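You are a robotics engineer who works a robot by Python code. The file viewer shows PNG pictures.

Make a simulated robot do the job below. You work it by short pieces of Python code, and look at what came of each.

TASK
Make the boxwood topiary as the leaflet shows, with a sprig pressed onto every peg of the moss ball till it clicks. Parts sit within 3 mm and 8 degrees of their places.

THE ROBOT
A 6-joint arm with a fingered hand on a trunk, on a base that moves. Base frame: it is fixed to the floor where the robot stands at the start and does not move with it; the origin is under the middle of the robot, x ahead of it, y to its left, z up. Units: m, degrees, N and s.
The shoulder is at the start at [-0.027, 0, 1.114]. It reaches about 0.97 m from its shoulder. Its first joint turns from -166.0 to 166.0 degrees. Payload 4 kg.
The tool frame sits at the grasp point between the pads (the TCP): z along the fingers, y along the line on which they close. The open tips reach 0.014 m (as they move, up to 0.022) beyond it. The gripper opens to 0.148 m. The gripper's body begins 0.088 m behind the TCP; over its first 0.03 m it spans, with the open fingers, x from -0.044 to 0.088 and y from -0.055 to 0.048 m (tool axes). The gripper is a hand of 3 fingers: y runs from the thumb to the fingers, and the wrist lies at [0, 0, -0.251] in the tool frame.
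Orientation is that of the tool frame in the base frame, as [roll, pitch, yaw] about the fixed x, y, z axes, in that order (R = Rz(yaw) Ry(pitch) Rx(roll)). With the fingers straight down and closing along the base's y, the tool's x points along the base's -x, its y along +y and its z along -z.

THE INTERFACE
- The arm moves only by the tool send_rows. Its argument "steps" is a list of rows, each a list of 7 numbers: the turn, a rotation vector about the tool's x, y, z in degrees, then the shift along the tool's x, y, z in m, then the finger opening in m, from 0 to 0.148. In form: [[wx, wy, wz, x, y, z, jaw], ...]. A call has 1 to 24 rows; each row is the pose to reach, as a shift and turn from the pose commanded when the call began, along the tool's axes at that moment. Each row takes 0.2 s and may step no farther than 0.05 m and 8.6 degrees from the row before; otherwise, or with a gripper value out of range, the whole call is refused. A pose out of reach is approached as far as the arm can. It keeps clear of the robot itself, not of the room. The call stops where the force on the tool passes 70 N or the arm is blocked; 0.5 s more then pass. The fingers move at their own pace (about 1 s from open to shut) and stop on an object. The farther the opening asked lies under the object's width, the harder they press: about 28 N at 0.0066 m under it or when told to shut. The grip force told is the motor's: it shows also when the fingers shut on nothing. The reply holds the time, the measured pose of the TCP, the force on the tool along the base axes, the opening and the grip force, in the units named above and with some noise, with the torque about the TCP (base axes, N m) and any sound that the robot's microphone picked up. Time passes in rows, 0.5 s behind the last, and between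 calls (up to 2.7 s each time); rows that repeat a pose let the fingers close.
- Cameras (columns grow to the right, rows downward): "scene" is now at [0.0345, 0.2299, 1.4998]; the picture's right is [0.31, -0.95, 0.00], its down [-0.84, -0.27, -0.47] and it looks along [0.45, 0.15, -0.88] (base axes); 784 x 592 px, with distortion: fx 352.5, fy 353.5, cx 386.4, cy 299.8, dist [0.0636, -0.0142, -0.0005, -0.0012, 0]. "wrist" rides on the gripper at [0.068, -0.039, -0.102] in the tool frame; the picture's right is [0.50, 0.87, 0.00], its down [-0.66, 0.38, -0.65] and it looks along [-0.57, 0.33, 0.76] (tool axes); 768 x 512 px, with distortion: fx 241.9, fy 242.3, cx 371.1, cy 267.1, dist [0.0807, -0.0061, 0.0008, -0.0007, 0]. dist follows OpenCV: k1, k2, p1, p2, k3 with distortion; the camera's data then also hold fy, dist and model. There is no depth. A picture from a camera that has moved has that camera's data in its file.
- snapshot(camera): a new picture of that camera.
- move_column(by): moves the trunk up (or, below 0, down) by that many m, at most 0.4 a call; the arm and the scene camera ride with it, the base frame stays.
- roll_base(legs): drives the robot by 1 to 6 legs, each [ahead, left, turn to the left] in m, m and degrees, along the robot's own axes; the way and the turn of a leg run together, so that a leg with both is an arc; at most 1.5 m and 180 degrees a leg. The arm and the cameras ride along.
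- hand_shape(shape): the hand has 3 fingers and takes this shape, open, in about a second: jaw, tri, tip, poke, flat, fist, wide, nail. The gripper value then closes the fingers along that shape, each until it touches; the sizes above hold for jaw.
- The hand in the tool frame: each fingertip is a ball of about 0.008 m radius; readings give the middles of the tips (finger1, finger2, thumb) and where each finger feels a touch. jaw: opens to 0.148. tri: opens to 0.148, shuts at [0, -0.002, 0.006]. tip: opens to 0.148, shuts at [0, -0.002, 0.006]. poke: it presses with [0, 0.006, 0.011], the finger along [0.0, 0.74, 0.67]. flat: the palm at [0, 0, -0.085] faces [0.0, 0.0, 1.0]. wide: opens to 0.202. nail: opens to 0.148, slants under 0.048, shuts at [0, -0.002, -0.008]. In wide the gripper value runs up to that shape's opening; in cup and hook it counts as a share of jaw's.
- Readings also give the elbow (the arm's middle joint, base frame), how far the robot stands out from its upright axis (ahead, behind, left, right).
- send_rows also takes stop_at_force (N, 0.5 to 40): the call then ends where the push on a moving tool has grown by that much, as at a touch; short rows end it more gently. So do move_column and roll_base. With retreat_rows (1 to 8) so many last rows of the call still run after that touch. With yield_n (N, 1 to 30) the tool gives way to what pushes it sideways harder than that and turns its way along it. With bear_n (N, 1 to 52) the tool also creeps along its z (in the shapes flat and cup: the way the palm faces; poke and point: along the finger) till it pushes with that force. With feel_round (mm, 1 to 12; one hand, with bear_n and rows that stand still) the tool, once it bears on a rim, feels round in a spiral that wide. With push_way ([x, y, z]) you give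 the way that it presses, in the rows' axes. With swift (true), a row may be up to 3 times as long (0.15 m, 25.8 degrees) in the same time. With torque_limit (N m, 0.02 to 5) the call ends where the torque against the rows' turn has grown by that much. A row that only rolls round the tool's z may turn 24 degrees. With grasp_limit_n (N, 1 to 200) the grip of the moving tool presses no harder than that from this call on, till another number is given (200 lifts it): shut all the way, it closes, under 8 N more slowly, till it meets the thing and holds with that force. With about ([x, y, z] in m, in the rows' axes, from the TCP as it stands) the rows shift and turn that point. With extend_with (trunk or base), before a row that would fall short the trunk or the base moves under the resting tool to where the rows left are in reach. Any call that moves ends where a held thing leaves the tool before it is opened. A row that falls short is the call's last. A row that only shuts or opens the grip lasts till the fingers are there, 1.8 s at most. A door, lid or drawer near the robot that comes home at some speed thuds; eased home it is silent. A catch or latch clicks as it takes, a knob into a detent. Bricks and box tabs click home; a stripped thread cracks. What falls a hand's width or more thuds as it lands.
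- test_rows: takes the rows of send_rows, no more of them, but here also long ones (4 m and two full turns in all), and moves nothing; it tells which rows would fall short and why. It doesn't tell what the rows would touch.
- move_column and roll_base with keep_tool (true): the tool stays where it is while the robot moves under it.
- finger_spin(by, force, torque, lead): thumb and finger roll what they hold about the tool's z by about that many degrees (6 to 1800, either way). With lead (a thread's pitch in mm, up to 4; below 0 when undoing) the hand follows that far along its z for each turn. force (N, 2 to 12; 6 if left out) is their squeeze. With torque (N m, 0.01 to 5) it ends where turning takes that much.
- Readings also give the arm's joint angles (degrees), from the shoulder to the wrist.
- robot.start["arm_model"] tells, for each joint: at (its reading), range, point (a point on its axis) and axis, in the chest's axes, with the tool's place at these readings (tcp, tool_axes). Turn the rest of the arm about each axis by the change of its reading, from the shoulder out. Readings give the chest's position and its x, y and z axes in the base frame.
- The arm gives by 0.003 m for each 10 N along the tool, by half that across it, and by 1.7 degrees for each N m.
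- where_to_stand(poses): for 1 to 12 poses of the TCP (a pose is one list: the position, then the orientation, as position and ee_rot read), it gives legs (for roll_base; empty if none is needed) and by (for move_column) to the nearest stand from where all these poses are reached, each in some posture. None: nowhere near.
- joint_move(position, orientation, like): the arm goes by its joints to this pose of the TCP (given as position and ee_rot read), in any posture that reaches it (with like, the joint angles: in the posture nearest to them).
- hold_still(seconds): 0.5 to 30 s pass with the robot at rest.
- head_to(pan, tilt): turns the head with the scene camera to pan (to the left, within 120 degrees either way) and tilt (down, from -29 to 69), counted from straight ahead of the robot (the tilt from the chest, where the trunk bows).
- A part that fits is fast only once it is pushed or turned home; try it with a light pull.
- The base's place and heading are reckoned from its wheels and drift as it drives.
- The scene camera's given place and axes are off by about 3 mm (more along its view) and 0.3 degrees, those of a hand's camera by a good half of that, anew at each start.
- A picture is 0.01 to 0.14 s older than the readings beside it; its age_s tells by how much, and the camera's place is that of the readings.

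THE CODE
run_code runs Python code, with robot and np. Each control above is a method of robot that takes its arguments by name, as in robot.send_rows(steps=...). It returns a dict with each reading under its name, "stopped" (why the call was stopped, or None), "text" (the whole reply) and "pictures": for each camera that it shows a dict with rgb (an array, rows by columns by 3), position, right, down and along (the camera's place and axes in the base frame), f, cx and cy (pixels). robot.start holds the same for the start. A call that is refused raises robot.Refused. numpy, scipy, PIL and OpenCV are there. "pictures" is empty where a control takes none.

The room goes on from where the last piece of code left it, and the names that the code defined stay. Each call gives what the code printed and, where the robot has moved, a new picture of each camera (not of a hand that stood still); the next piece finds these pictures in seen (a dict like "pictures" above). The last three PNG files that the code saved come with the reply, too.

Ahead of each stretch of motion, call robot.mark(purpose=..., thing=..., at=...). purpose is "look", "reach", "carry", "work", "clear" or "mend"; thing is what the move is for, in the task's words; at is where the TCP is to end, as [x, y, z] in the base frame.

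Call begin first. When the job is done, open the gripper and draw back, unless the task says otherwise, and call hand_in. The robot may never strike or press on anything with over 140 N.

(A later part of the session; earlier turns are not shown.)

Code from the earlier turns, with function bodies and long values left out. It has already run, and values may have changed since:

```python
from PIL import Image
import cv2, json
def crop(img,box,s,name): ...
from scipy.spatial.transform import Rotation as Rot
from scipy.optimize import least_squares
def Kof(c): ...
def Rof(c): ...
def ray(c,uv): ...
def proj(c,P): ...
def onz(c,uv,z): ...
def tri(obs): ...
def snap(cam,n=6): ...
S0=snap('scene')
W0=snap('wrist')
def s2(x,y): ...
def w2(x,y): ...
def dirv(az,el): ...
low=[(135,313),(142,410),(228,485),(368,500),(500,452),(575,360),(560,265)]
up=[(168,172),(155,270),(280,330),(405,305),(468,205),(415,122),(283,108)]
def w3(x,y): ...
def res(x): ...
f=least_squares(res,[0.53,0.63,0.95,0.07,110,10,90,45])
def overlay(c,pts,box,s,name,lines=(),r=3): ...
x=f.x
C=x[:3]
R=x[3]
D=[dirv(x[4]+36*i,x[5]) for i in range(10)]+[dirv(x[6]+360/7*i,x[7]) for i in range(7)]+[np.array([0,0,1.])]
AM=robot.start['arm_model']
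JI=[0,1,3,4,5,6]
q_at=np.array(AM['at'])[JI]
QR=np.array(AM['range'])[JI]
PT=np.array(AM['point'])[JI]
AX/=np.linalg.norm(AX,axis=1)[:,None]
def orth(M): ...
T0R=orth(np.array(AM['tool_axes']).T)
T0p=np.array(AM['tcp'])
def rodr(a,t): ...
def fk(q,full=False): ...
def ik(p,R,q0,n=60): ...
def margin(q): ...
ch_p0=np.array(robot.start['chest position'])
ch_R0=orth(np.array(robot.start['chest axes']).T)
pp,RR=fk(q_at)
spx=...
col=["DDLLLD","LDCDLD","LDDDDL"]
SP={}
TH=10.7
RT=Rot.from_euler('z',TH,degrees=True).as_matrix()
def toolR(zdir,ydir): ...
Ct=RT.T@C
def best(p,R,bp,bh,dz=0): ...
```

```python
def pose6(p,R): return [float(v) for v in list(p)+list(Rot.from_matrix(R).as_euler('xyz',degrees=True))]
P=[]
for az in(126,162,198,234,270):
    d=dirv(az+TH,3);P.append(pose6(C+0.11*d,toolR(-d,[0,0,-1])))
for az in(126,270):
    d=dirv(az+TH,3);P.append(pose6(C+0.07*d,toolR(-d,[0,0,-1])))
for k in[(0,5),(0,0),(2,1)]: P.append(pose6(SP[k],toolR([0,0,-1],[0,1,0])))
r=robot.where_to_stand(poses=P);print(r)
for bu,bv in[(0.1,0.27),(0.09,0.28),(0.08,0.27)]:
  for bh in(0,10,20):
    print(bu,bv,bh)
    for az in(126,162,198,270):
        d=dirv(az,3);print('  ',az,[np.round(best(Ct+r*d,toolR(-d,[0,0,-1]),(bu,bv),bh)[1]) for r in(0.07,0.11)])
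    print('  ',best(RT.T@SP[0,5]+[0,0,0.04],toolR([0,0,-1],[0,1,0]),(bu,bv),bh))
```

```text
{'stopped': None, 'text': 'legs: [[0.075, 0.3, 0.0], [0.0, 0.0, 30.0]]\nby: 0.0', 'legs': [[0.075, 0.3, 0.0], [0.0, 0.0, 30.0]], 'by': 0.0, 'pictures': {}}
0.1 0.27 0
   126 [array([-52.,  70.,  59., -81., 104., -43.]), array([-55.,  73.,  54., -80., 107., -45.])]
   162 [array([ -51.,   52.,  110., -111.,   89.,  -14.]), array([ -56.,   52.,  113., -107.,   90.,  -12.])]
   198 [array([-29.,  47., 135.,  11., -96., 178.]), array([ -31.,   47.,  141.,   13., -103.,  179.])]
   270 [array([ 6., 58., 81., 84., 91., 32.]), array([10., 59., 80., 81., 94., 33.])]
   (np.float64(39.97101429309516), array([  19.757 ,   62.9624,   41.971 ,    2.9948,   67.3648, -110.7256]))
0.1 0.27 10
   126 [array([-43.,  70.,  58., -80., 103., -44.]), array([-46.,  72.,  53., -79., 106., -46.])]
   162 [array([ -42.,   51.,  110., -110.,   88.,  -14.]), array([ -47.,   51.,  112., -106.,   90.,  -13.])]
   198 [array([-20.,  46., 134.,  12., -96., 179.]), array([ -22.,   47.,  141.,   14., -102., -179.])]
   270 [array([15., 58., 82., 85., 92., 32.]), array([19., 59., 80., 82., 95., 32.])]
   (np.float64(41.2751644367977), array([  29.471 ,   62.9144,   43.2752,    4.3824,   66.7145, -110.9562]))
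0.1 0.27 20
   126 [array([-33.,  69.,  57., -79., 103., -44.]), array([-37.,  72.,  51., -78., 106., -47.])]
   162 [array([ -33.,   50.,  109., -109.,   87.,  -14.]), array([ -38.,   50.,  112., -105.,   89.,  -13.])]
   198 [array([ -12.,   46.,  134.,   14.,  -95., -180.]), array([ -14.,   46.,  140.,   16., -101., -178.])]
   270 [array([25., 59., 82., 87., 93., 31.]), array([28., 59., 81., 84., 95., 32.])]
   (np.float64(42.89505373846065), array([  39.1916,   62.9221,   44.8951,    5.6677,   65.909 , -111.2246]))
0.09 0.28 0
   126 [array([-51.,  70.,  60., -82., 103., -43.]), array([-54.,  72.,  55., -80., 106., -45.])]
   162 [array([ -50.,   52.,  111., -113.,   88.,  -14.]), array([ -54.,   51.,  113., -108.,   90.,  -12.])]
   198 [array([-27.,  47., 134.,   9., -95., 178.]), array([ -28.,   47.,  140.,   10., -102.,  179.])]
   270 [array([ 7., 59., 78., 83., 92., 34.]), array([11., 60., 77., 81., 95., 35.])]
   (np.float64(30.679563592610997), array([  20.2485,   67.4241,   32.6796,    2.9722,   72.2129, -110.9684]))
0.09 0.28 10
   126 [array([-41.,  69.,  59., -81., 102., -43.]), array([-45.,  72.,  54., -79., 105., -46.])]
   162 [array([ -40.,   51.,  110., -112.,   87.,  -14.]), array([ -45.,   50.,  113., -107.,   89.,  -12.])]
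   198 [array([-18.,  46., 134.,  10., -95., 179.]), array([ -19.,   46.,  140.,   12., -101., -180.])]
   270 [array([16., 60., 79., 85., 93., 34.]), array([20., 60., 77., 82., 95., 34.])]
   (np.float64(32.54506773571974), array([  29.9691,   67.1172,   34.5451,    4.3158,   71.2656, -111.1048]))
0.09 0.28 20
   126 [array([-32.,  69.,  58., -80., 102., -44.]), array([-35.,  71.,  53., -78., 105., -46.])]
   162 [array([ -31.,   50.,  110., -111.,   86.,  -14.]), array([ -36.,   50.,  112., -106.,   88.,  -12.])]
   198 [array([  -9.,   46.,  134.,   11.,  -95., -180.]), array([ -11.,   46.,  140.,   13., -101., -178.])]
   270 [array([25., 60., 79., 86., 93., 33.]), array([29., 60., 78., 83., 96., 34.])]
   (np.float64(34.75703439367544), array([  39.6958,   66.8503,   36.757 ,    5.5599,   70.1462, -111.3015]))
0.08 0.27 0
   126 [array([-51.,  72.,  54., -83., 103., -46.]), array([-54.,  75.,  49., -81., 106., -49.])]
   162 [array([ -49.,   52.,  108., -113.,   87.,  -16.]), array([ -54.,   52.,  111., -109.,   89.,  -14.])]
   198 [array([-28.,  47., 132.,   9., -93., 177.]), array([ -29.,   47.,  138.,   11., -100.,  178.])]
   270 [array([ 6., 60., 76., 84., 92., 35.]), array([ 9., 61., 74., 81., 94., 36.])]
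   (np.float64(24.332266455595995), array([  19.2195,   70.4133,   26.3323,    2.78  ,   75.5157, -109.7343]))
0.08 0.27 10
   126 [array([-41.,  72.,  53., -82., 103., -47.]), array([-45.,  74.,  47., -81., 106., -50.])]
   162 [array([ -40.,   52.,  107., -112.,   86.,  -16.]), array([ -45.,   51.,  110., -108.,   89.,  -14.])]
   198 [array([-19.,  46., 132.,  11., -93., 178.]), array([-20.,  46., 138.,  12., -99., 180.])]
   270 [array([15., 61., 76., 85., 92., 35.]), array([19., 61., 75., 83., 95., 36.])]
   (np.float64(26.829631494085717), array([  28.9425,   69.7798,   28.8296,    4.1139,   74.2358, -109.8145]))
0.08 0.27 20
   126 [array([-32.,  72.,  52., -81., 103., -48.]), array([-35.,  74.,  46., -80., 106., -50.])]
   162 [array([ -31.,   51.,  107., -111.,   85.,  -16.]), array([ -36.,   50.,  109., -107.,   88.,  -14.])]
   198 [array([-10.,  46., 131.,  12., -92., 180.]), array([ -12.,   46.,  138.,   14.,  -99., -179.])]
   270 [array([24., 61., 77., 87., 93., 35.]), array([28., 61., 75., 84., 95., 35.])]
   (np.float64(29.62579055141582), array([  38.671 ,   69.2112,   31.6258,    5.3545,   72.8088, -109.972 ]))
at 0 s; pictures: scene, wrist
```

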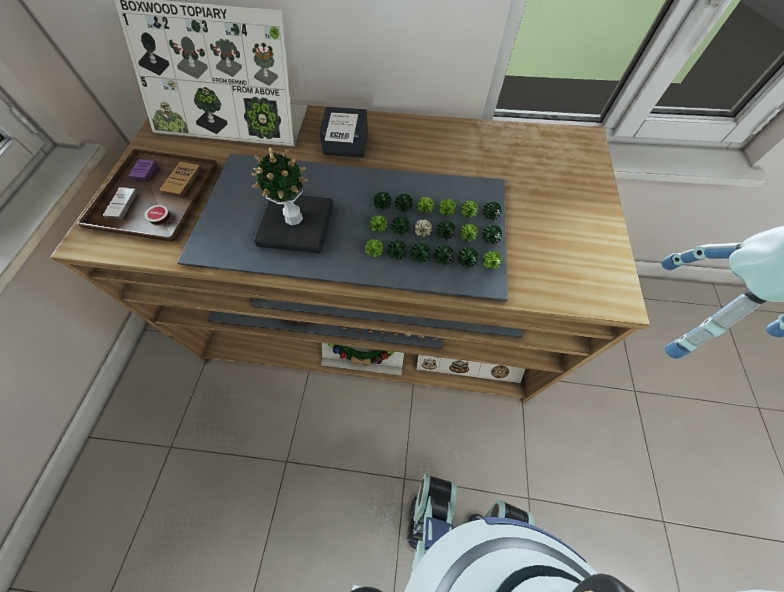

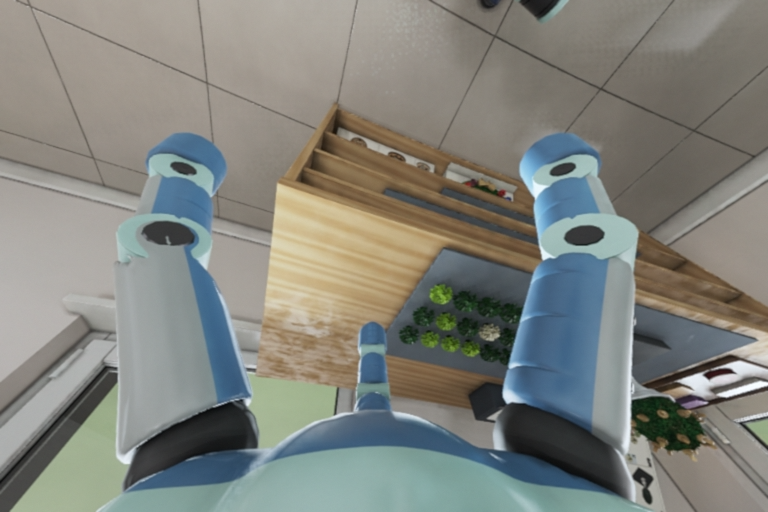

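```python
def show(r):
    print(r['text'])
robot.mark(purpose="reach",thing="dark sprigs and moss ball",at=[0.442,0.35,1.044])
r=robot.roll_base(legs=[[0.103,0.2755,26]]);show(r)
r=robot.head_to(pan=-20,tilt=42);show(r)
```

```text
t: 3.4
position: [0.4415, 0.3439, 1.0455]
ee_rot: [-180.0, 0.0, -154.3]
ft_force: [0.3, 0.6, -0.2]
torque: [-0.02, 0.0, -0.04]
gripper_width: 0.1478
finger_force: 0.0
shape: jaw
fingertips: [[0.0708, 0.0413, 0.0057], [-0.0705, 0.0409, 0.0059], [0.0008, -0.0816, 0.0057]]
joint angles: [17.5, 6.8, 0.0, 110.9, 3.0, 54.5, -109.1]
elbow: [0.1415, 0.3065, 1.4639]
trunk travel left (down, up): [-0.264, 0.053]
robot x, y, heading: [0.0347, 0.2864, 25.8]
stands out: [0.473, 0.285, 0.357, 0.26]
chest position: [-0.0149, 0.26, 1.1177]
chest axes: [[0.892, 0.429, -0.1428], [-0.4334, 0.9012, -0.0001], [0.1286, 0.062, 0.9898]]
head pan, tilt: [17.9, 61.7]
t: 4.8
position: [0.4415, 0.344, 1.0455]
ee_rot: [-180.0, 0.0, -154.3]
ft_force: [0.8, -0.3, -1.2]
torque: [0.03, 0.01, -0.01]
gripper_width: 0.1478
finger_force: 0.0
shape: jaw
fingertips: [[0.0708, 0.0413, 0.0057], [-0.0705, 0.0409, 0.0059], [0.0008, -0.0816, 0.0057]]
joint angles: [17.5, 6.8, 0.0, 110.9, 3.0, 54.5, -109.1]
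elbow: [0.1415, 0.3065, 1.4639]
trunk travel left (down, up): [-0.264, 0.053]
robot x, y, heading: [0.0347, 0.2866, 25.8]
stands out: [0.473, 0.285, 0.357, 0.26]
chest position: [-0.0149, 0.2599, 1.1177]
chest axes: [[0.8919, 0.4291, -0.1427], [-0.4335, 0.9011, 0.0], [0.1286, 0.0619, 0.9898]]
head pan, tilt: [-20.0, 42.0]
at 5 s; pictures: scene, wrist
```

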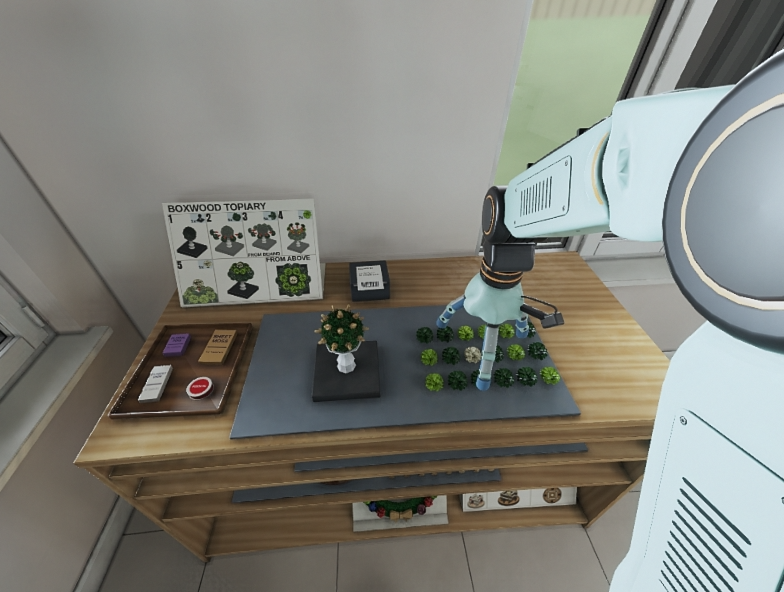

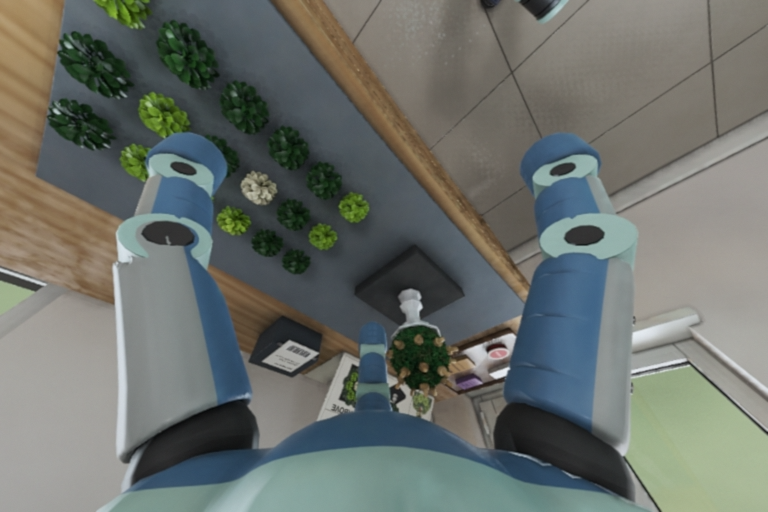

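```python
S1=snap('scene');W1=snap('wrist');st=r
def pegs(x):
    return [dirv(x[4]+36*i,x[5]) for i in range(10)]+[dirv(x[6]+360/7*i,x[7]) for i in range(7)]+[np.array([0,0,1.])]
overlay(S1,[C+R*d for d in D],(300,295,390,410),9,'a.png')
overlay(W1,[C+R*d for d in D],(350,240,480,410),7,'b.png')
overlay(W1,list(SP.values()),(40,0,380,290),3.5,'c.png')
print({k:v for k,v in W1.items() if k!='rgb'})
```

```text
{'position': array([0.3994, 0.2808, 1.149 ]), 'right': array([-0.8266,  0.5628, -0.0003]), 'down': array([0.4258, 0.6259, 0.6534]), 'along': array([ 0.3679,  0.5399, -0.757 ]), 'f': 241.9, 'cx': 371.1, 'cy': 267.1, 'fy': 242.3, 'dist': array([ 0.0807, -0.0061,  0.0008, -0.0007,  0.    ]), 'model': 'radial', 'age_s': 0.1}
at 5 s; pictures: a.png, b.png, c.png
```

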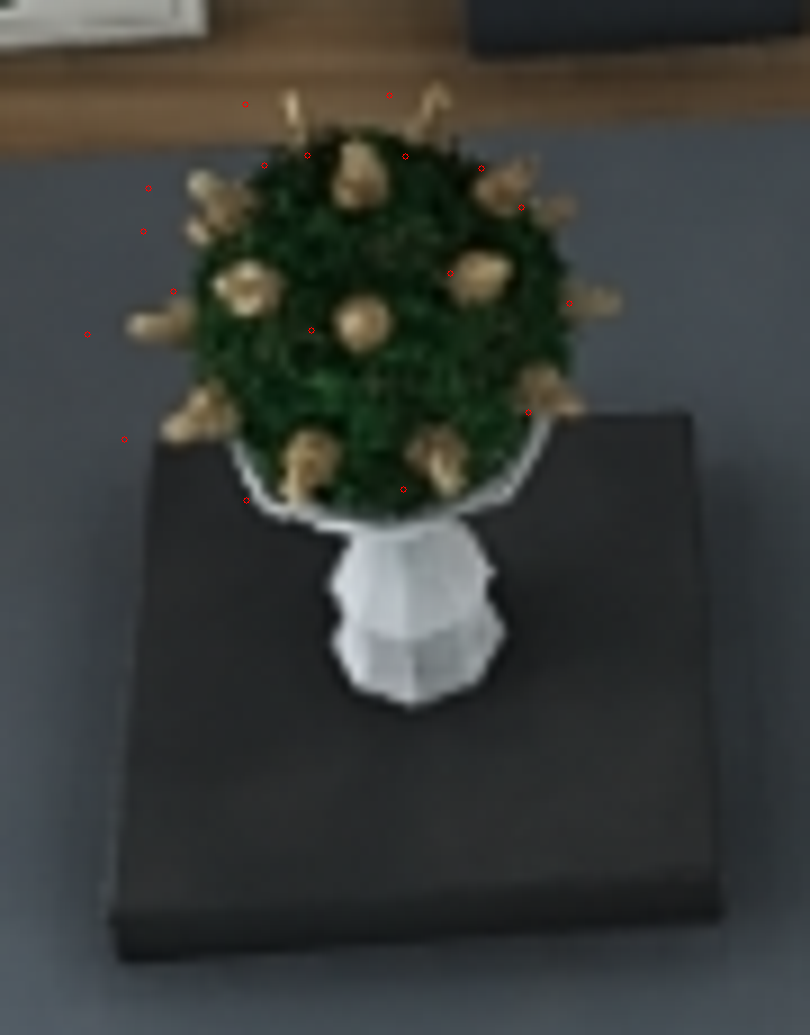

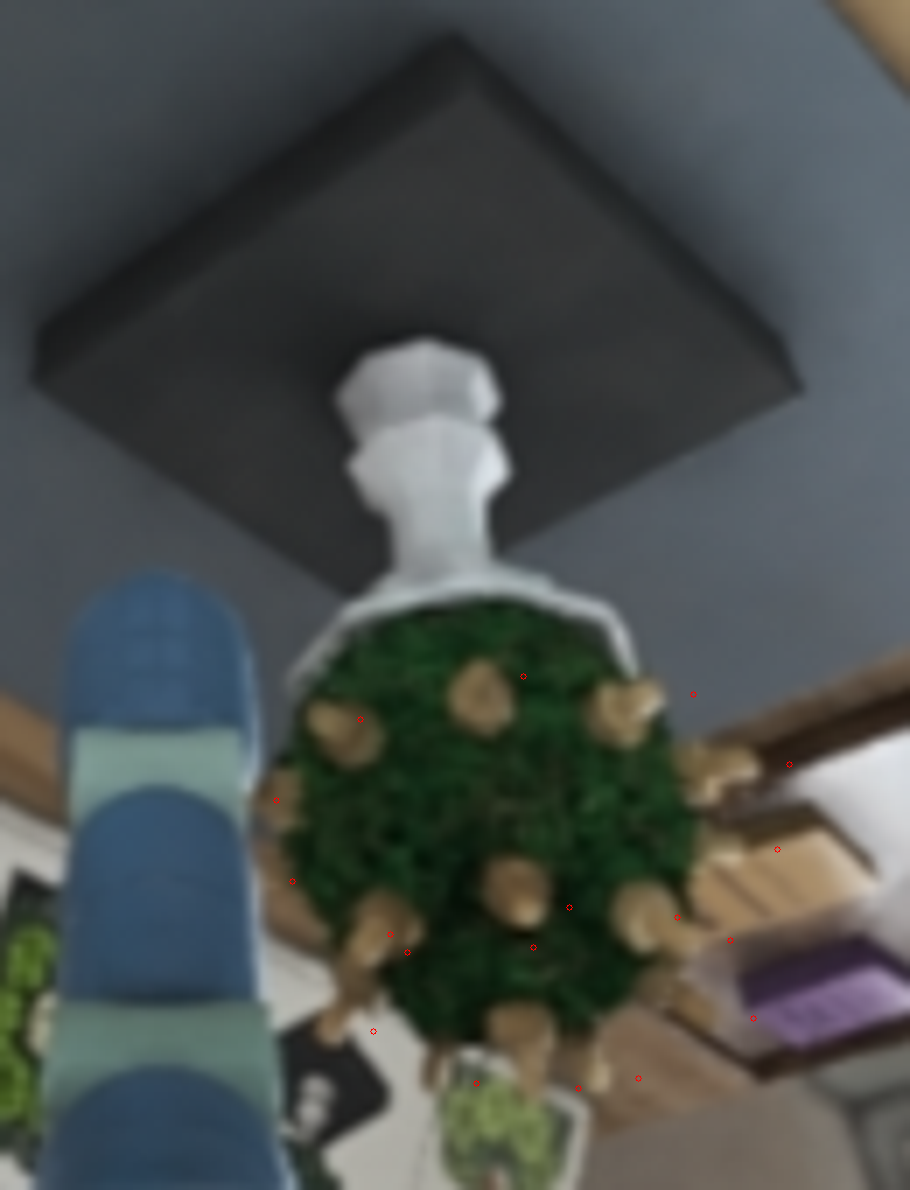

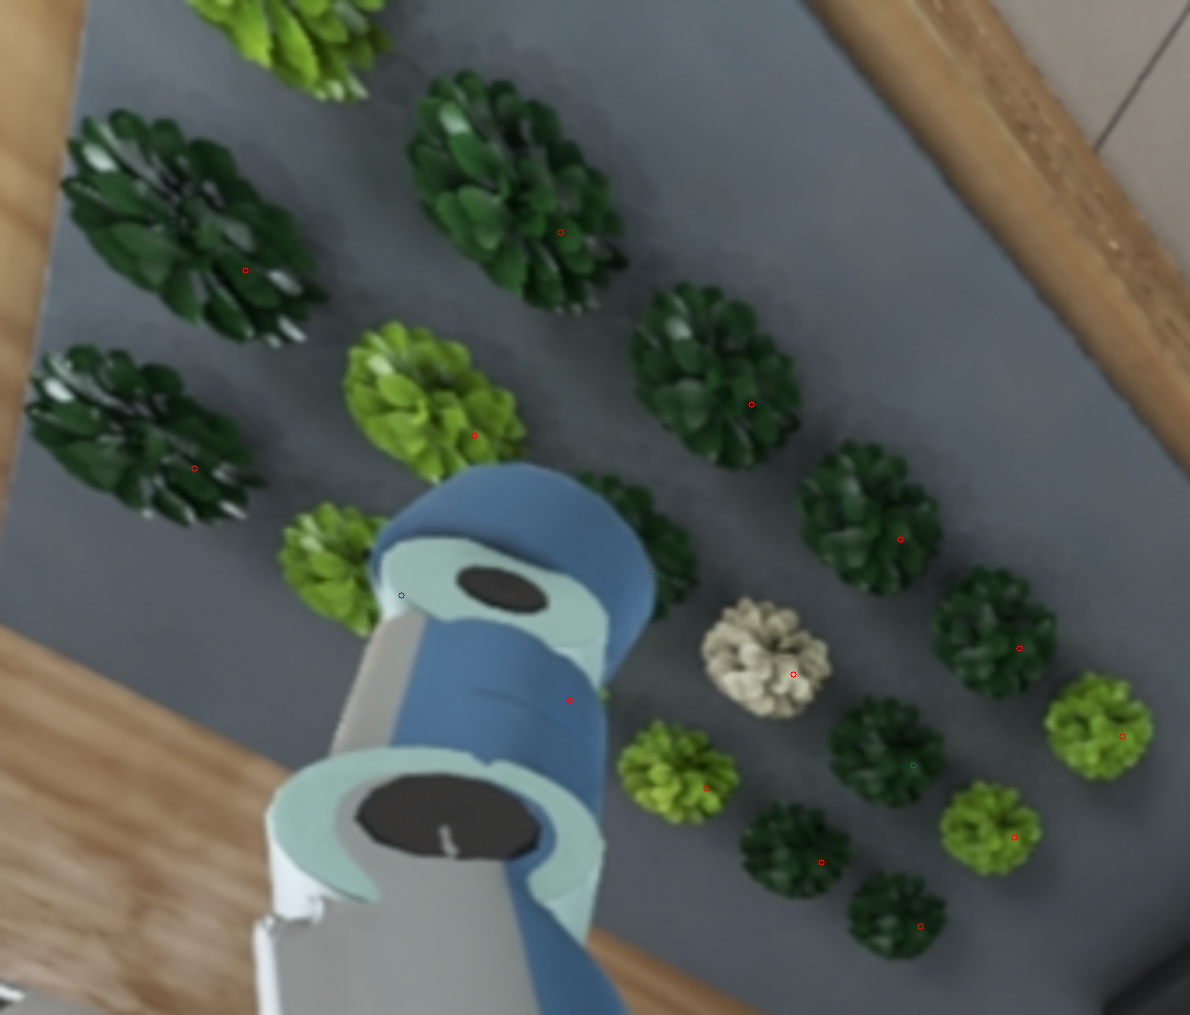

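```python
def cu(box,s): return lambda x,y:np.array([box[0]+x/s-0.5,box[1]+y/s-0.5])
a=cu((300,295),9);b=cu((350,240),7)
# index: lower 0..9 (az 100+36i), upper 10..16 (az 88+51.4i), top 17
OB=[(S1,0,a(133,327)),(S1,1,a(170,432)),(S1,2,a(293,494)),(S1,3,a(450,485)),(S1,4,a(577,408)),(S1,5,a(614,303)),(S1,6,a(568,205)),(S1,9,a(193,230)),
(S1,10,a(197,180)),(S1,11,a(224,285)),(S1,12,a(360,326)),(S1,13,a(503,268)),(S1,14,a(530,164)),(S1,15,a(438,92)),(S1,16,a(290,98)),(S1,17,a(356,148)),
(W1,2,b(752,762)),(W1,3,b(653,692)),(W1,4,b(482,675)),(W1,5,b(320,714)),(W1,13,b(528,910)),(W1,14,b(360,955)),(W1,15,b(332,1035)),(W1,17,b(535,1085)),(W1,10,b(600,1083)),(W1,16,b(432,1085))]
def res(x):
    Dd=pegs(x);return np.concatenate([proj(c,x[:3]+x[3]*Dd[i])-uv for c,i,uv in OB])
f=least_squares(res,x);print(f.x,np.round(f.fun.reshape(-1,2),1).tolist())
x1=f.x;C=x1[:3];R=x1[3];D=pegs(x1)
overlay(S1,[C+R*d for d in D],(300,295,390,410),9,'a.png',[(C+R*d,C+(R-0.012)*d) for d in D])
overlay(W1,[C+R*d for d in D],(370,310,470,410),10,'b.png',[(C+R*d,C+(R-0.012)*d) for d in D])
for s_,w_ in[((722,880),(470,85)),((722,920),(455,33)),((110,915),(803,390)),((120,962),(782,340)),((692,415),(32,378))]:
    print(tri([(S1,a(*s_)),(W1,b(*w_))]))
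crop(S1['rgb'],(405,310,575,405),7,'c.png')
```

```text
[  0.5399   0.6267   0.9422   0.0594 100.4706   1.7414  87.8491  45.6588] [[0.4, -0.6], [0.5, -0.8], [0.3, -1.0], [0.2, -1.1], [-0.4, -1.0], [-0.0, -1.2], [-0.4, -0.9], [-0.3, -1.2], [-0.2, -0.7], [-0.2, -1.0], [0.0, -1.1], [-0.4, -1.0], [-0.1, -1.2], [-0.2, -1.2], [0.2, -0.9], [0.0, -0.9], [0.3, -1.1], [0.5, -1.2], [0.6, -1.4], [0.4, -0.7], [0.3, -1.2], [0.8, -1.1], [0.3, -1.0], [0.8, 0.5], [0.6, -1.0], [1.2, -0.5]]
(array([0.4753, 0.5351, 0.8098]), [array([-0.6, -1.4]), array([ 0.7, -1.9])])
(array([0.4766, 0.5353, 0.7878]), [array([-0.4, -1. ]), array([ 0.5, -1.4])])
(array([0.4488, 0.6901, 0.8092]), [array([-0.2, -0.8]), array([ 0.4, -0.8])])
(array([0.4488, 0.6905, 0.7882]), [array([-0.3, -1. ]), array([ 0.5, -1. ])])
(array([0.6313, 0.561 , 0.8095]), [array([-0.1, -0.6]), array([ 0.4, -0.7])])
at 5 s; pictures: a.png, b.png, c.png
```

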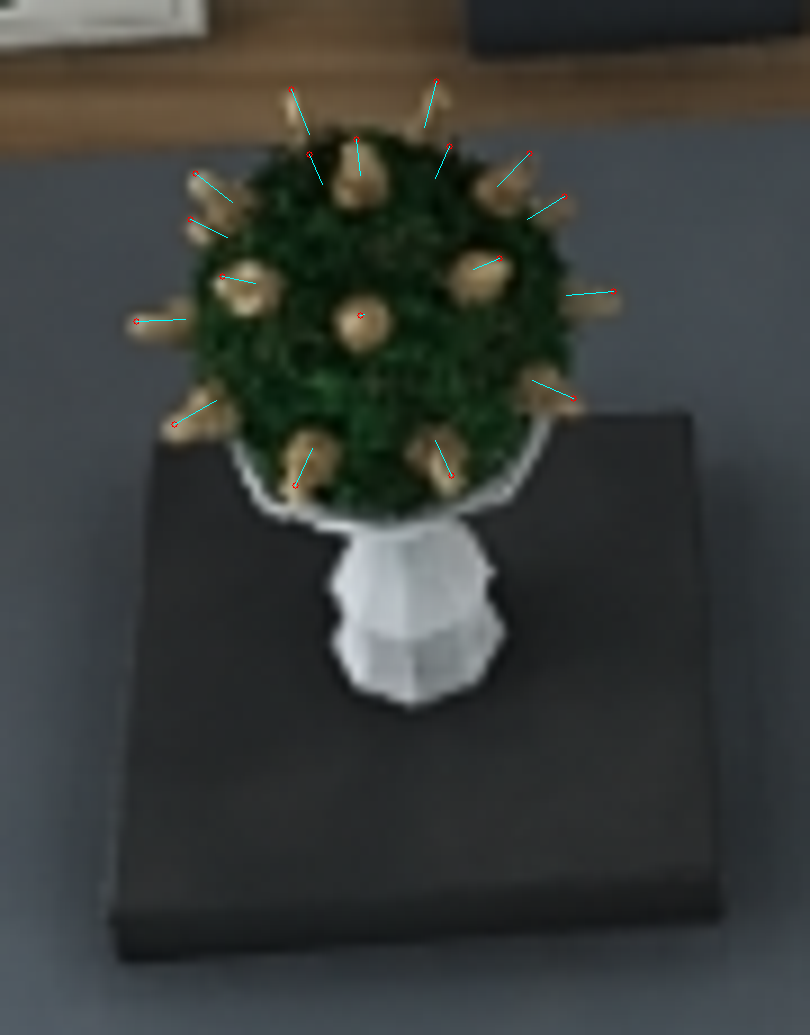

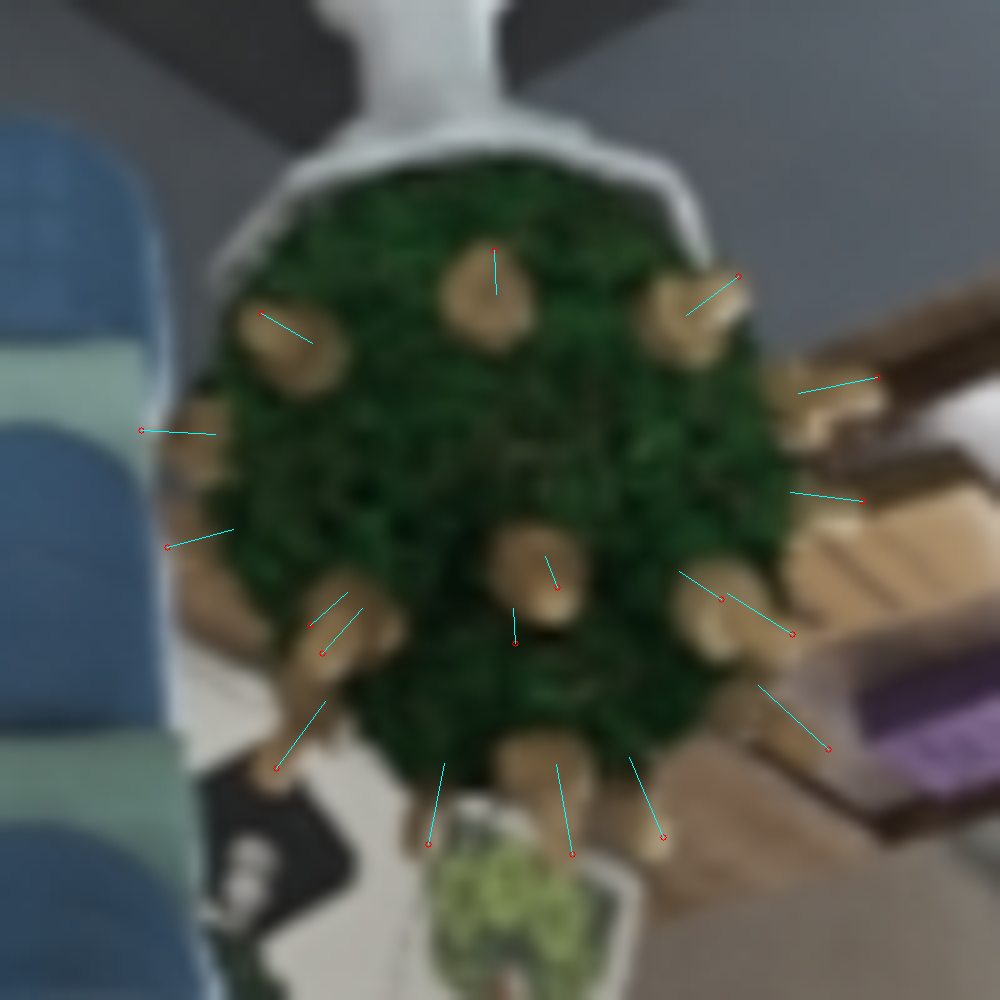

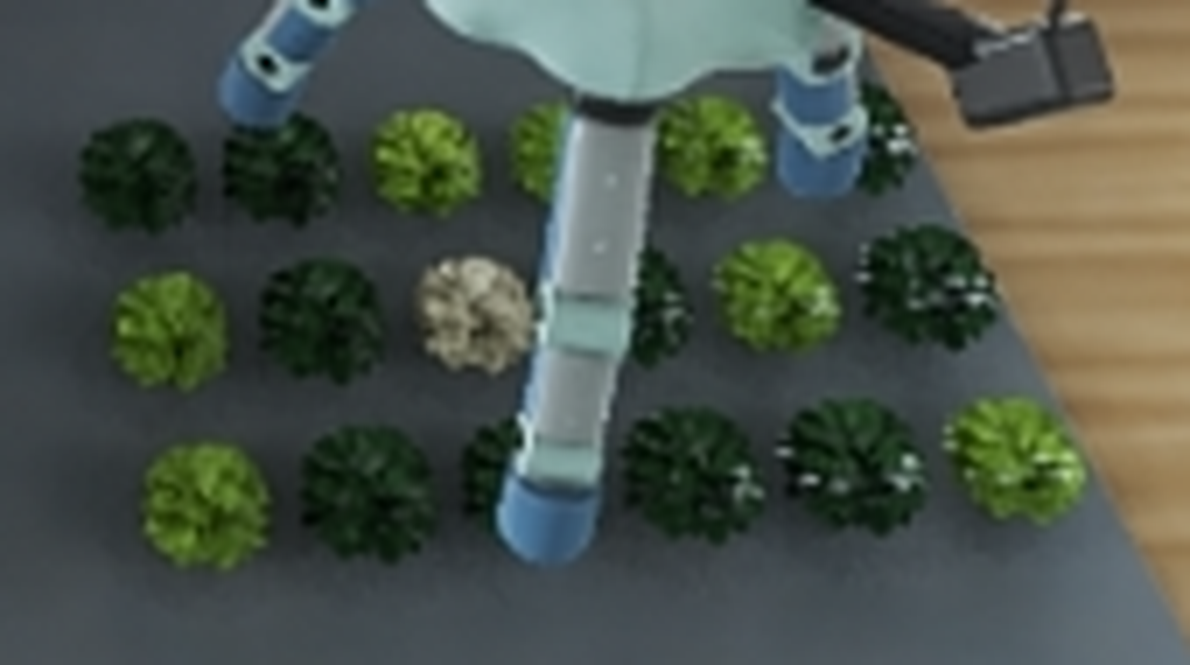

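```python
def greenmask(img,thr=0.07):
    f=cv2.GaussianBlur(img.astype(np.float32),(0,0),0.6)
    return (f[...,1]-0.5*(f[...,0]+f[...,2]))/(f.sum(2)/3+25), f
def outline(c,uv,thr=0.07,up=3):
    g,f=greenmask(c['rgb'])
    m=((g>thr)&(f[...,1]>f[...,0])).astype(np.uint8)
    m=cv2.morphologyEx(m,cv2.MORPH_CLOSE,np.ones((2,2),np.uint8),anchor=(0,0)) if False else m
    from scipy.ndimage import binary_fill_holes,label
    m=binary_fill_holes(m);l,n=label(m);k=l[int(round(uv[1])),int(round(uv[0]))]
    if k==0: return None
    cs,_=cv2.findContours((l==k).astype(np.uint8),cv2.RETR_EXTERNAL,cv2.CHAIN_APPROX_NONE)
    return max(cs,key=len).reshape(-1,2).astype(float)
g,_=greenmask(W1['rgb'])
Image.fromarray(np.clip(g[:290,40:380]*600+60,0,255).astype(np.uint8)).resize((1020,870)).save('a.png')
a=cu((405,310),7);b=cu((40,0),3.5)
sp={(0,0):((138,176),(896,916)),(0,1):((281,168),(794,850)),(0,2):((427,162),(678,773)),(1,0):((169,331),(990,828)),(1,1):((321,320),(886,752)),(1,2):((475,315),(766,658)),(2,0):((205,507),(1098,726)),(2,1):((368,493),(993,632)),(2,3):((694,474),(715,376)),(2,4):((855,465),(516,192)),(1,4):((777,296),(434,405)),(1,5):((930,286),(192,228))}
for k,(s_,w_) in sp.items():
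    P,e=tri([(S1,a(*s_)),(W1,b(*w_))]);print(k,P,e,onz(W1,b(*w_),0.812),onz(W1,b(*w_),0.812)-SP[k])
```

```text
(0, 0) [0.6661 0.4335 0.81  ] [array([-0.1, -0.8]), array([ 0.6, -1. ])] [0.6671 0.4336 0.812 ] [ 0.0053 -0.012   0.    ]
(0, 1) [0.6764 0.3779 0.8095] [array([-0.1, -0.7]), array([ 0.7, -1. ])] [0.6769 0.3779 0.812 ] [ 0.0051 -0.0122  0.    ]
(0, 2) [0.6805 0.3221 0.8146] [array([-0.1, -0.7]), array([ 0.7, -1.1])] [0.6853 0.323  0.812 ] [ 0.0036 -0.0116  0.    ]
(1, 0) [0.5923 0.4208 0.8075] [array([-0.2, -0.7]), array([ 0.4, -1. ])] [0.5917 0.4201 0.812 ] [ 0.0059 -0.0104  0.    ]
(1, 1) [0.603  0.3652 0.8078] [array([-0.3, -0.7]), array([ 0.4, -1.2])] [0.6026 0.3653 0.812 ] [ 0.0053 -0.0113  0.    ]
(1, 2) [0.6113 0.309  0.808 ] [array([-0.4, -0.8]), array([ 0.4, -1.5])] [0.6111 0.3098 0.812 ] [ 0.0038 -0.0104  0.    ]
(2, 0) [0.5187 0.408  0.8051] [array([-0.5, -0.8]), array([ 0.4, -1.4])] [0.5181 0.407  0.812 ] [ 0.0059 -0.01    0.    ]
(2, 1) [0.5294 0.3518 0.8056] [array([-0.4, -0.6]), array([ 0.2, -1.3])] [0.5283 0.3517 0.812 ] [ 0.0047 -0.0108  0.    ]
(2, 3) [0.5497 0.2391 0.8045] [array([-0.7, -0.4]), array([-0.5, -1.9])] [0.5475 0.2414 0.812 ] [ 0.0033 -0.0109  0.    ]
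(2, 4) [0.5625 0.1812 0.7998] [array([-0.6, -0.2]), array([-1.1, -1.8])] [0.5572 0.1859 0.812 ] [ 0.0021 -0.0111  0.    ]
(1, 4) [0.6348 0.1961 0.8034] [array([-0.5, -0.4]), array([-0.6, -1.6])] [0.63   0.1992 0.812 ] [ 0.0021 -0.0109  0.    ]
(1, 5) [0.6579 0.1329 0.7887] [array([-0.6, -0.1]), array([-1.8, -1.9])] [0.6414 0.1438 0.812 ] [ 0.0012 -0.0114  0.    ]
at 5 s; pictures: a.png
```

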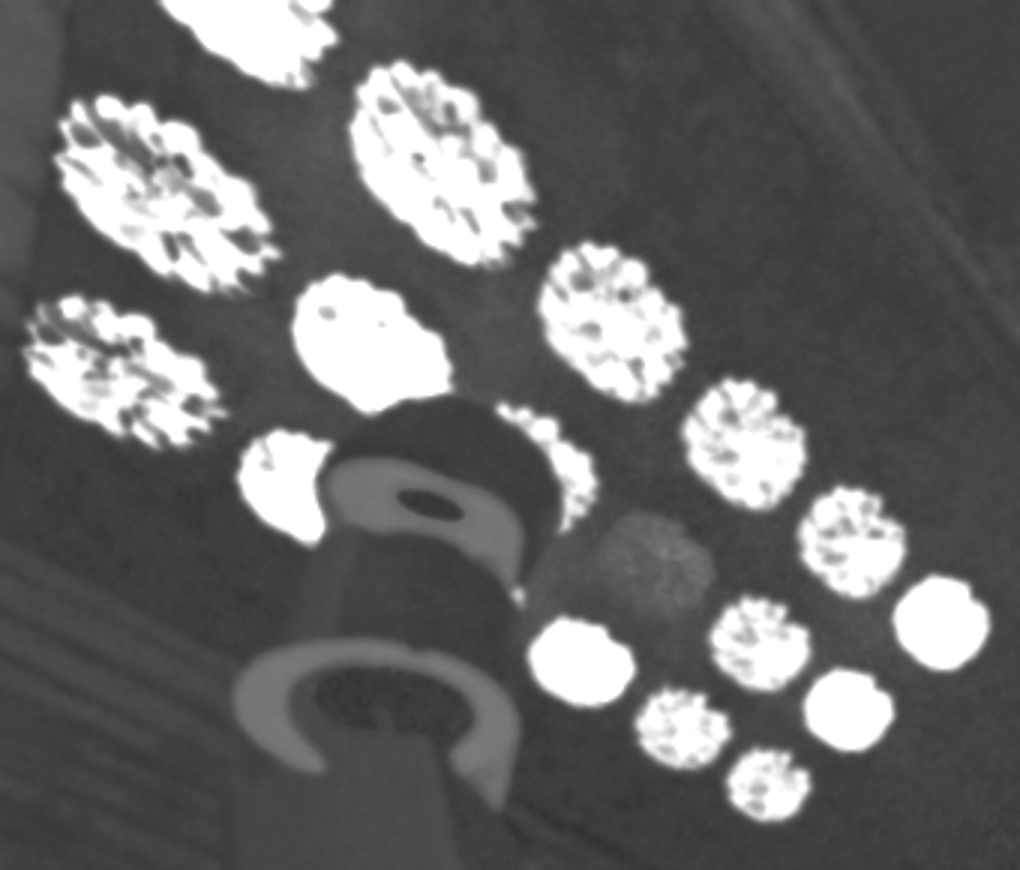

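```python
for k in SP: SP[k]=SP[k]+[0.004,-0.011,0]
LOG=[]
def upd(r):
    global st
    st=r;LOG.append({k:v for k,v in r.items() if k!='pictures'});return r
def cur():
    return np.array(st['position'],float),Rot.from_euler('xyz',st['ee_rot'],degrees=True).as_matrix()
def brief(r=None):
    r=r or st
    skip=('elbow','trunk travel','robot x','stands out','chest','head pan','shape')
    print(' | '.join(l for l in r['text'].split('\n') if not l.startswith(skip)))
def q_now(): return np.array(st['joint angles'])[JI]
def chest(): return np.array(st['chest position']),orth(np.array(st['chest axes']).T)
def ikw(p,R,q0):
    cp,cR=chest();return ik(cR.T@(p-cp),cR.T@R,q0)
def fkw(q):
    cp,cR=chest();p,R=fk(q);return cR@p+cp,cR@R
def torows(poses):
    p0,R0=cur()
    return [[float(v) for v in list(np.degrees(Rot.from_matrix(R0.T@R).as_rotvec()))+list(R0.T@(p-p0))+[w]] for p,R,w in poses]
def ease(t): return t*t*(3-2*t)
def sample(fn,vmax=0.045,wmax=8.0,nmin=3,ramp=2.0):
    # fn(s)->(p,R,w); trapezoid pace along the path
    S=np.linspace(0,1,301);PP=[fn(s) for s in S]
    c=np.r_[0,np.cumsum([max(np.linalg.norm(b[0]-a[0])/vmax,np.degrees(Rot.from_matrix(a[1].T@b[1]).magnitude())/wmax,1e-6) for a,b in zip(PP,PP[1:])])]
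    n=max(nmin,int(np.ceil(c[-1]+ramp)))
    while True:
        v=np.minimum(1,np.minimum(np.arange(1,n+1),np.arange(n,0,-1))/(ramp+1))
        if v.sum()>=c[-1]: break
        n+=1
    return [fn(s) for s in np.interp(np.cumsum(v)/v.sum()*c[-1],c,S)]
def bez(P,s):
    P=[np.array(p,float) for p in P]
    while len(P)>1: P=[a+(b-a)*s for a,b in zip(P,P[1:])]
    return P[0]
def seg(s,a,b): return ease(np.clip((s-a)/(b-a),0,1))
def path(ctrl,R1,w0,w1,rs=(0,1),ws=(0,1),start=None):
    p0,R0=start or cur();rv=Rot.from_matrix(R0.T@R1).as_rotvec()
    return lambda s:(bez([p0]+list(ctrl),s),R0@Rot.from_rotvec(rv*np.clip((s-rs[0])/(rs[1]-rs[0]),0,1)).as_matrix(),w0+(w1-w0)*seg(s,*ws))
def qtrack(poses,q0=None):
    q=q_now() if q0 is None else q0;Q=[]
    for p,R,w in poses:
        q,e=ikw(p,R,q);Q.append(np.r_[q,e*1000])
    return np.array(Q)
def send(poses,**kw):
    r=upd(robot.send_rows(steps=torows(poses),**kw));return r
def downR(thumb_az): # table azimuth of the thumb
    return toolR([0,0,-1],-dirv(thumb_az+TH,0))
tg=np.r_[SP[0,0][:2],0.875]
ps=sample(path([tg+[0,0,0.10],tg],downR(210),0.148,0.07,rs=(0,0.9),ws=(0,0.7)))
print(len(ps));print(qtrack(ps).round(0))
robot.mark(purpose="reach",thing="dark sprig",at=[float(v) for v in np.r_[tg[:2],0.815]])
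send(ps);brief()
```

```text
12
[[  17.    9.  108.    3.   55. -106.    0.]
 [  16.   13.  103.    3.   55. -100.    0.]
 [  15.   20.   96.    3.   57.  -91.    0.]
 [  14.   25.   89.    2.   58.  -82.    0.]
 [  14.   31.   82.    2.   59.  -73.    0.]
 [  13.   36.   75.    2.   61.  -65.    0.]
 [  13.   40.   69.    2.   62.  -57.    0.]
 [  12.   44.   64.    2.   63.  -48.    0.]
 [  12.   48.   60.    2.   64.  -40.    0.]
 [  12.   51.   57.    2.   64.  -32.    0.]
 [  12.   53.   55.    2.   63.  -28.    0.]
 [  12.   55.   55.    2.   62.  -28.    0.]]
t: 7.7 | position: [0.6657, 0.435, 0.8743] | ee_rot: [-179.9, 0.2, 130.7] | ft_force: [0.1, 0.3, 0.1] | torque: [-0.01, -0.02, -0.03] | gripper_width: 0.0694 | finger_force: 0.1 | fingertips: [[0.037, 0.0212, 0.0057], [-0.037, 0.0204, 0.0064], [0.0001, -0.0434, 0.006]] | joint angles: [12.0, 54.4, 0.0, 55.3, 1.9, 62.1, -27.7] | joints allow a turn about the tool's z of: [200.0, -140.0]
at 8 s; pictures: scene, wrist
```

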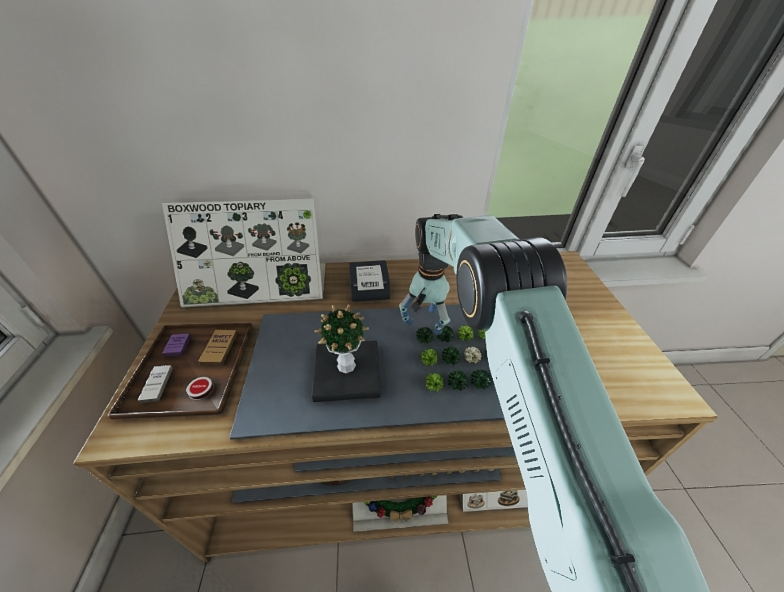

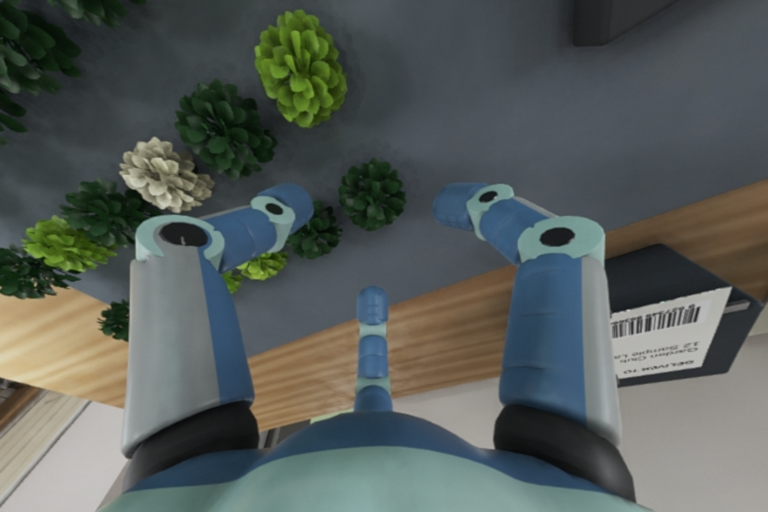

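```python
W2=snap('wrist');S2=snap('scene')
def rectify(c,target,fov_m=0.08,n=500,upv=(0,0,1)):
    d=np.array(target)-c['position'];L=np.linalg.norm(d);d/=L
    r=np.cross(d,upv);r/=np.linalg.norm(r);dn=np.cross(d,r)
    g=np.linspace(-.5,.5,n)*fov_m;X,Y=np.meshgrid(g,g)
    P=np.array(target)+X[...,None]*r+Y[...,None]*dn
    uv=proj(c,P.reshape(-1,3)).reshape(n,n,2).astype(np.float32)
    im=cv2.remap(c['rgb'],uv[...,0],uv[...,1],cv2.INTER_CUBIC)
    def T(Q):
        v=np.atleast_2d(Q)-c['position'];v=v*(L/(v@d))[:,None]
        return np.c_[(v@r/fov_m+.5)*(n-1),(v@dn/fov_m+.5)*(n-1)]
    def U(x,y): return proj(c,np.array(target)+(x/(n-1)-.5)*fov_m*r+(y/(n-1)-.5)*fov_m*dn)
    return im,T,U
def gam(im,g=0.6): return (255*(im/255.)**g).astype(np.uint8)
ims=[]
for k in[(0,0),(1,0),(1,1),(1,2),(1,4),(0,5)]:
    im,T,U=rectify(W2,SP[k],0.07,420);im=gam(im)
    cv2.drawMarker(im,(210,210),(255,0,0),cv2.MARKER_CROSS,14,1);ims.append(im)
    d=SP[k]-W2['position'];print(k,np.degrees(np.arcsin(-d[2]/np.linalg.norm(d))))
Image.fromarray(np.vstack([np.hstack(ims[:3]),np.hstack(ims[3:])])).save('a.png')
crop(S2['rgb'],(380,260,500,400),7,'b.png')
```

```text
(0, 0) 64.75955356275466
(1, 0) 76.01434054868918
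(1, 1) 59.99389082082773
(1, 2) 47.30087063090972
(1, 4) 32.00871891178886
(0, 5) 26.77554127003868
at 8 s; pictures: a.png, b.png
```

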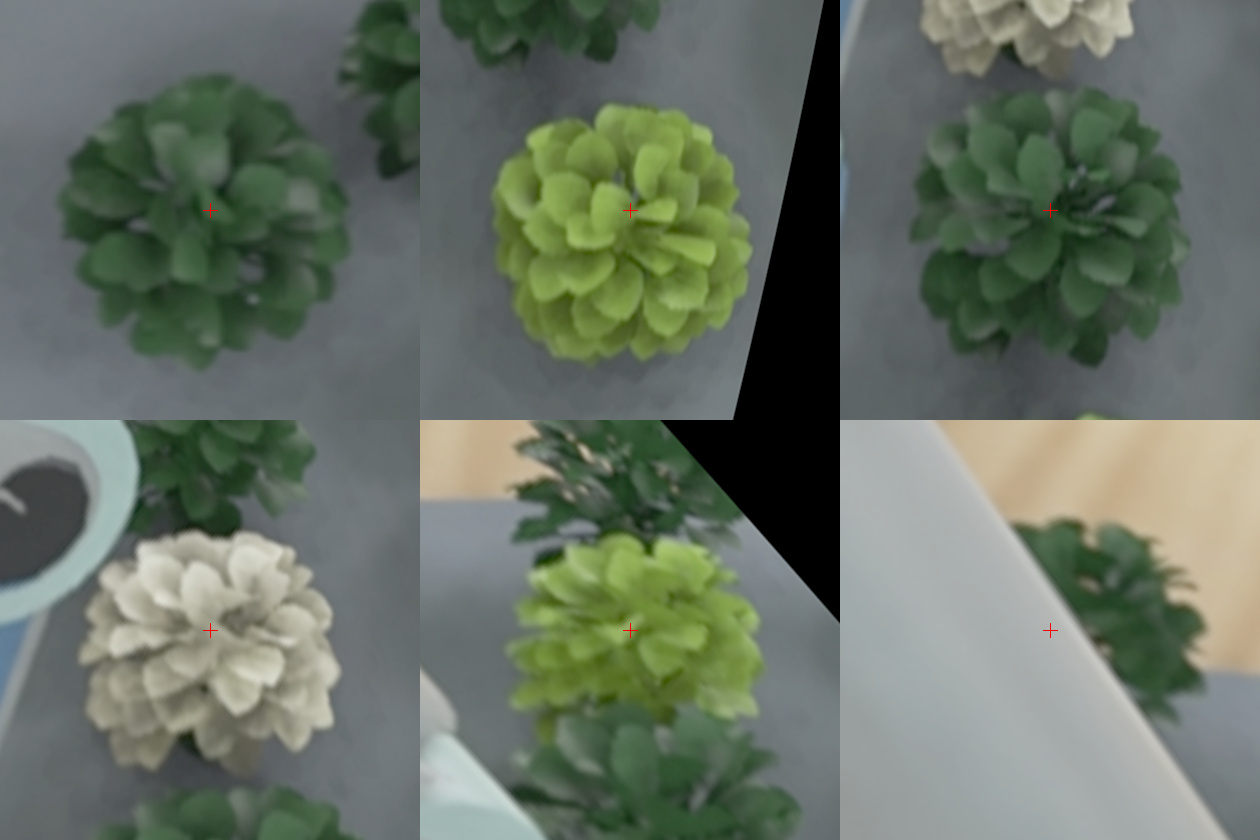

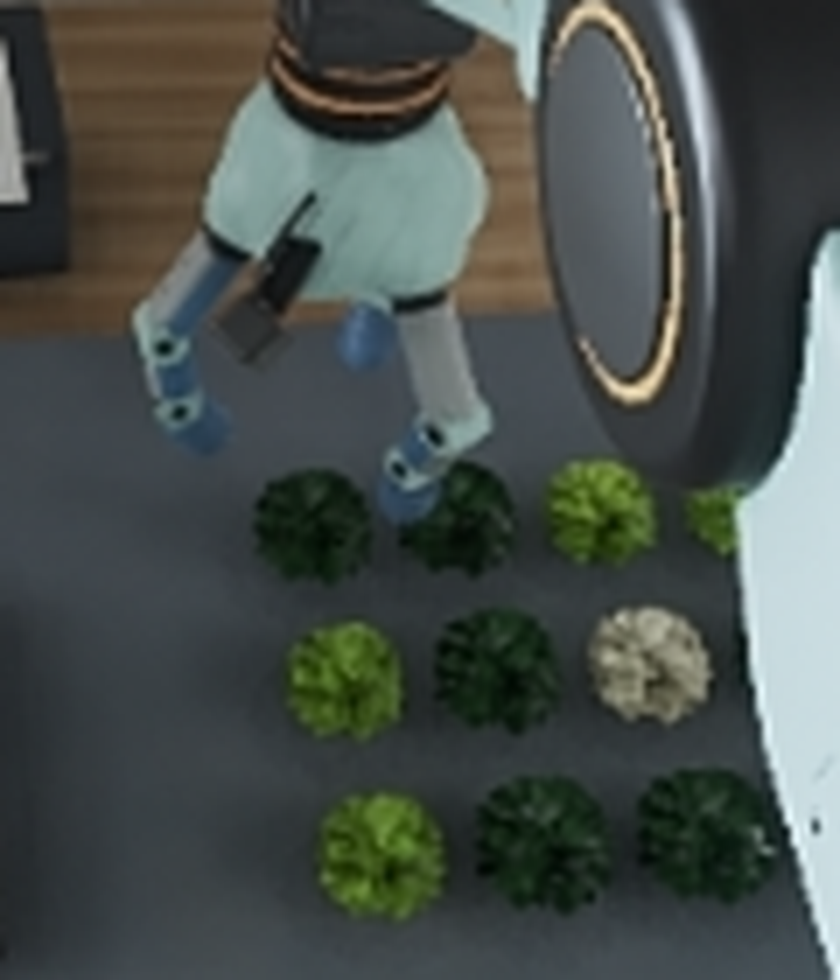

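```python
def tcp_of(l): return np.array(l['position']),Rot.from_euler('xyz',l['ee_rot'],degrees=True).as_matrix()
for Wc,l in((W0,robot.start),(W1,r),(W2,st)):
    p,Rr=tcp_of(l);print(Rr.T@(Wc['position']-p),(Rr.T@Rof(Wc)).T.ravel())
def silh(c,P,fov=0.075,n=300,cream=False):
    # outline points of the sprig near P, as rays; only those bordering on the grey mat
    im,T,U=rectify(c,P,fov,n);f=cv2.GaussianBlur(im.astype(np.float32),(0,0),1.5)
    if cream: g=(f[...,0]-f[...,2])/(f.sum(2)/3+25);m=g>0.03
    else: g=(f[...,1]-0.5*(f[...,0]+f[...,2]))/(f.sum(2)/3+25);m=(g>0.085)&(f[...,1]>f[...,0])
    s=f.sum(2)/3
    mat=(np.abs(f[...,2]-f[...,0])/(s+25)<0.22)&(f[...,2]>f[...,0])&(g<0.05)&(s>25)&(s<140)
    from scipy.ndimage import binary_fill_holes
    m=binary_fill_holes(m)
    out=[];rr=np.arange(0.013,0.031,fov/n)
    for a in np.radians(np.arange(0,360,4)):
        xs=np.round(n/2-.5+rr/fov*n*np.cos(a)).astype(int);ys=np.round(n/2-.5+rr/fov*n*np.sin(a)).astype(int)
        v=m[ys,xs]
        if not v.any() or v[-8:].any(): continue
        i=np.where(v)[0].max()
        if mat[ys[i+7],xs[i+7]]: out.append((xs[i],ys[i]))
    im=gam(im).copy()
    for q in out: cv2.circle(im,(int(q[0]),int(q[1])),1,(255,0,0),-1)
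    return (ray(c,np.array([U(*q) for q in out])) if len(out)>1 else np.zeros((0,3))),im
def edist(o,d,P,a,b):
    S=np.array([1,1,a/b]);oo=(o-P)*S;dd=d*S;dd=dd/np.linalg.norm(dd,axis=1)[:,None]
    return np.linalg.norm(np.cross(oo,dd),axis=1)-a
ims=[]
for k in[(0,0),(1,0),(1,1)]:
    obs=[]
    for c in(W1,W2):
        d,im=silh(c,SP[k]);obs.append((c['position'],d));ims.append(im)
    f=least_squares(lambda x:np.concatenate([edist(o,d,x[:3],x[3],x[4]) for o,d in obs])*1000,list(SP[k])+[0.022,0.016],loss='soft_l1')
    print(k,f.x,SP[k],f.fun.std())
Image.fromarray(np.vstack([np.hstack(ims[::2]),np.hstack(ims[1::2])])).save('a.png')
print(tri([(W1,cu((350,240),7)(35,335)),(W2,(577,45))]))
```

```text
[ 0.0669 -0.0378 -0.1038] [ 0.4997  0.8662  0.0001 -0.6556  0.3783 -0.6535 -0.5661  0.3265  0.7569]
[ 0.0653 -0.0387 -0.1035] [ 0.5008  0.8656  0.0003 -0.6551  0.3793 -0.6534 -0.5657  0.327   0.757 ]
[ 0.0668 -0.0391 -0.1031] [ 0.5006  0.8657 -0.0037 -0.6565  0.3769 -0.6534 -0.5642  0.3295  0.757 ]
(0, 0) [0.6661 0.4347 0.8114 0.024  0.0206] [0.6658 0.4346 0.812 ] 1.1947577929619284
(1, 0) [0.5923 0.4223 0.8097 0.0229 0.0246] [0.5898 0.4194 0.812 ] 1.4077449578217882
(1, 1) [0.6022 0.3668 0.8111 0.0241 0.0223] [0.6013 0.3655 0.812 ] 1.4842948607388913
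(array([0.6316, 0.5616, 0.7942]), [array([0.4, 0.3]), array([-2.8,  2.1])])
at 8 s; pictures: a.png
```

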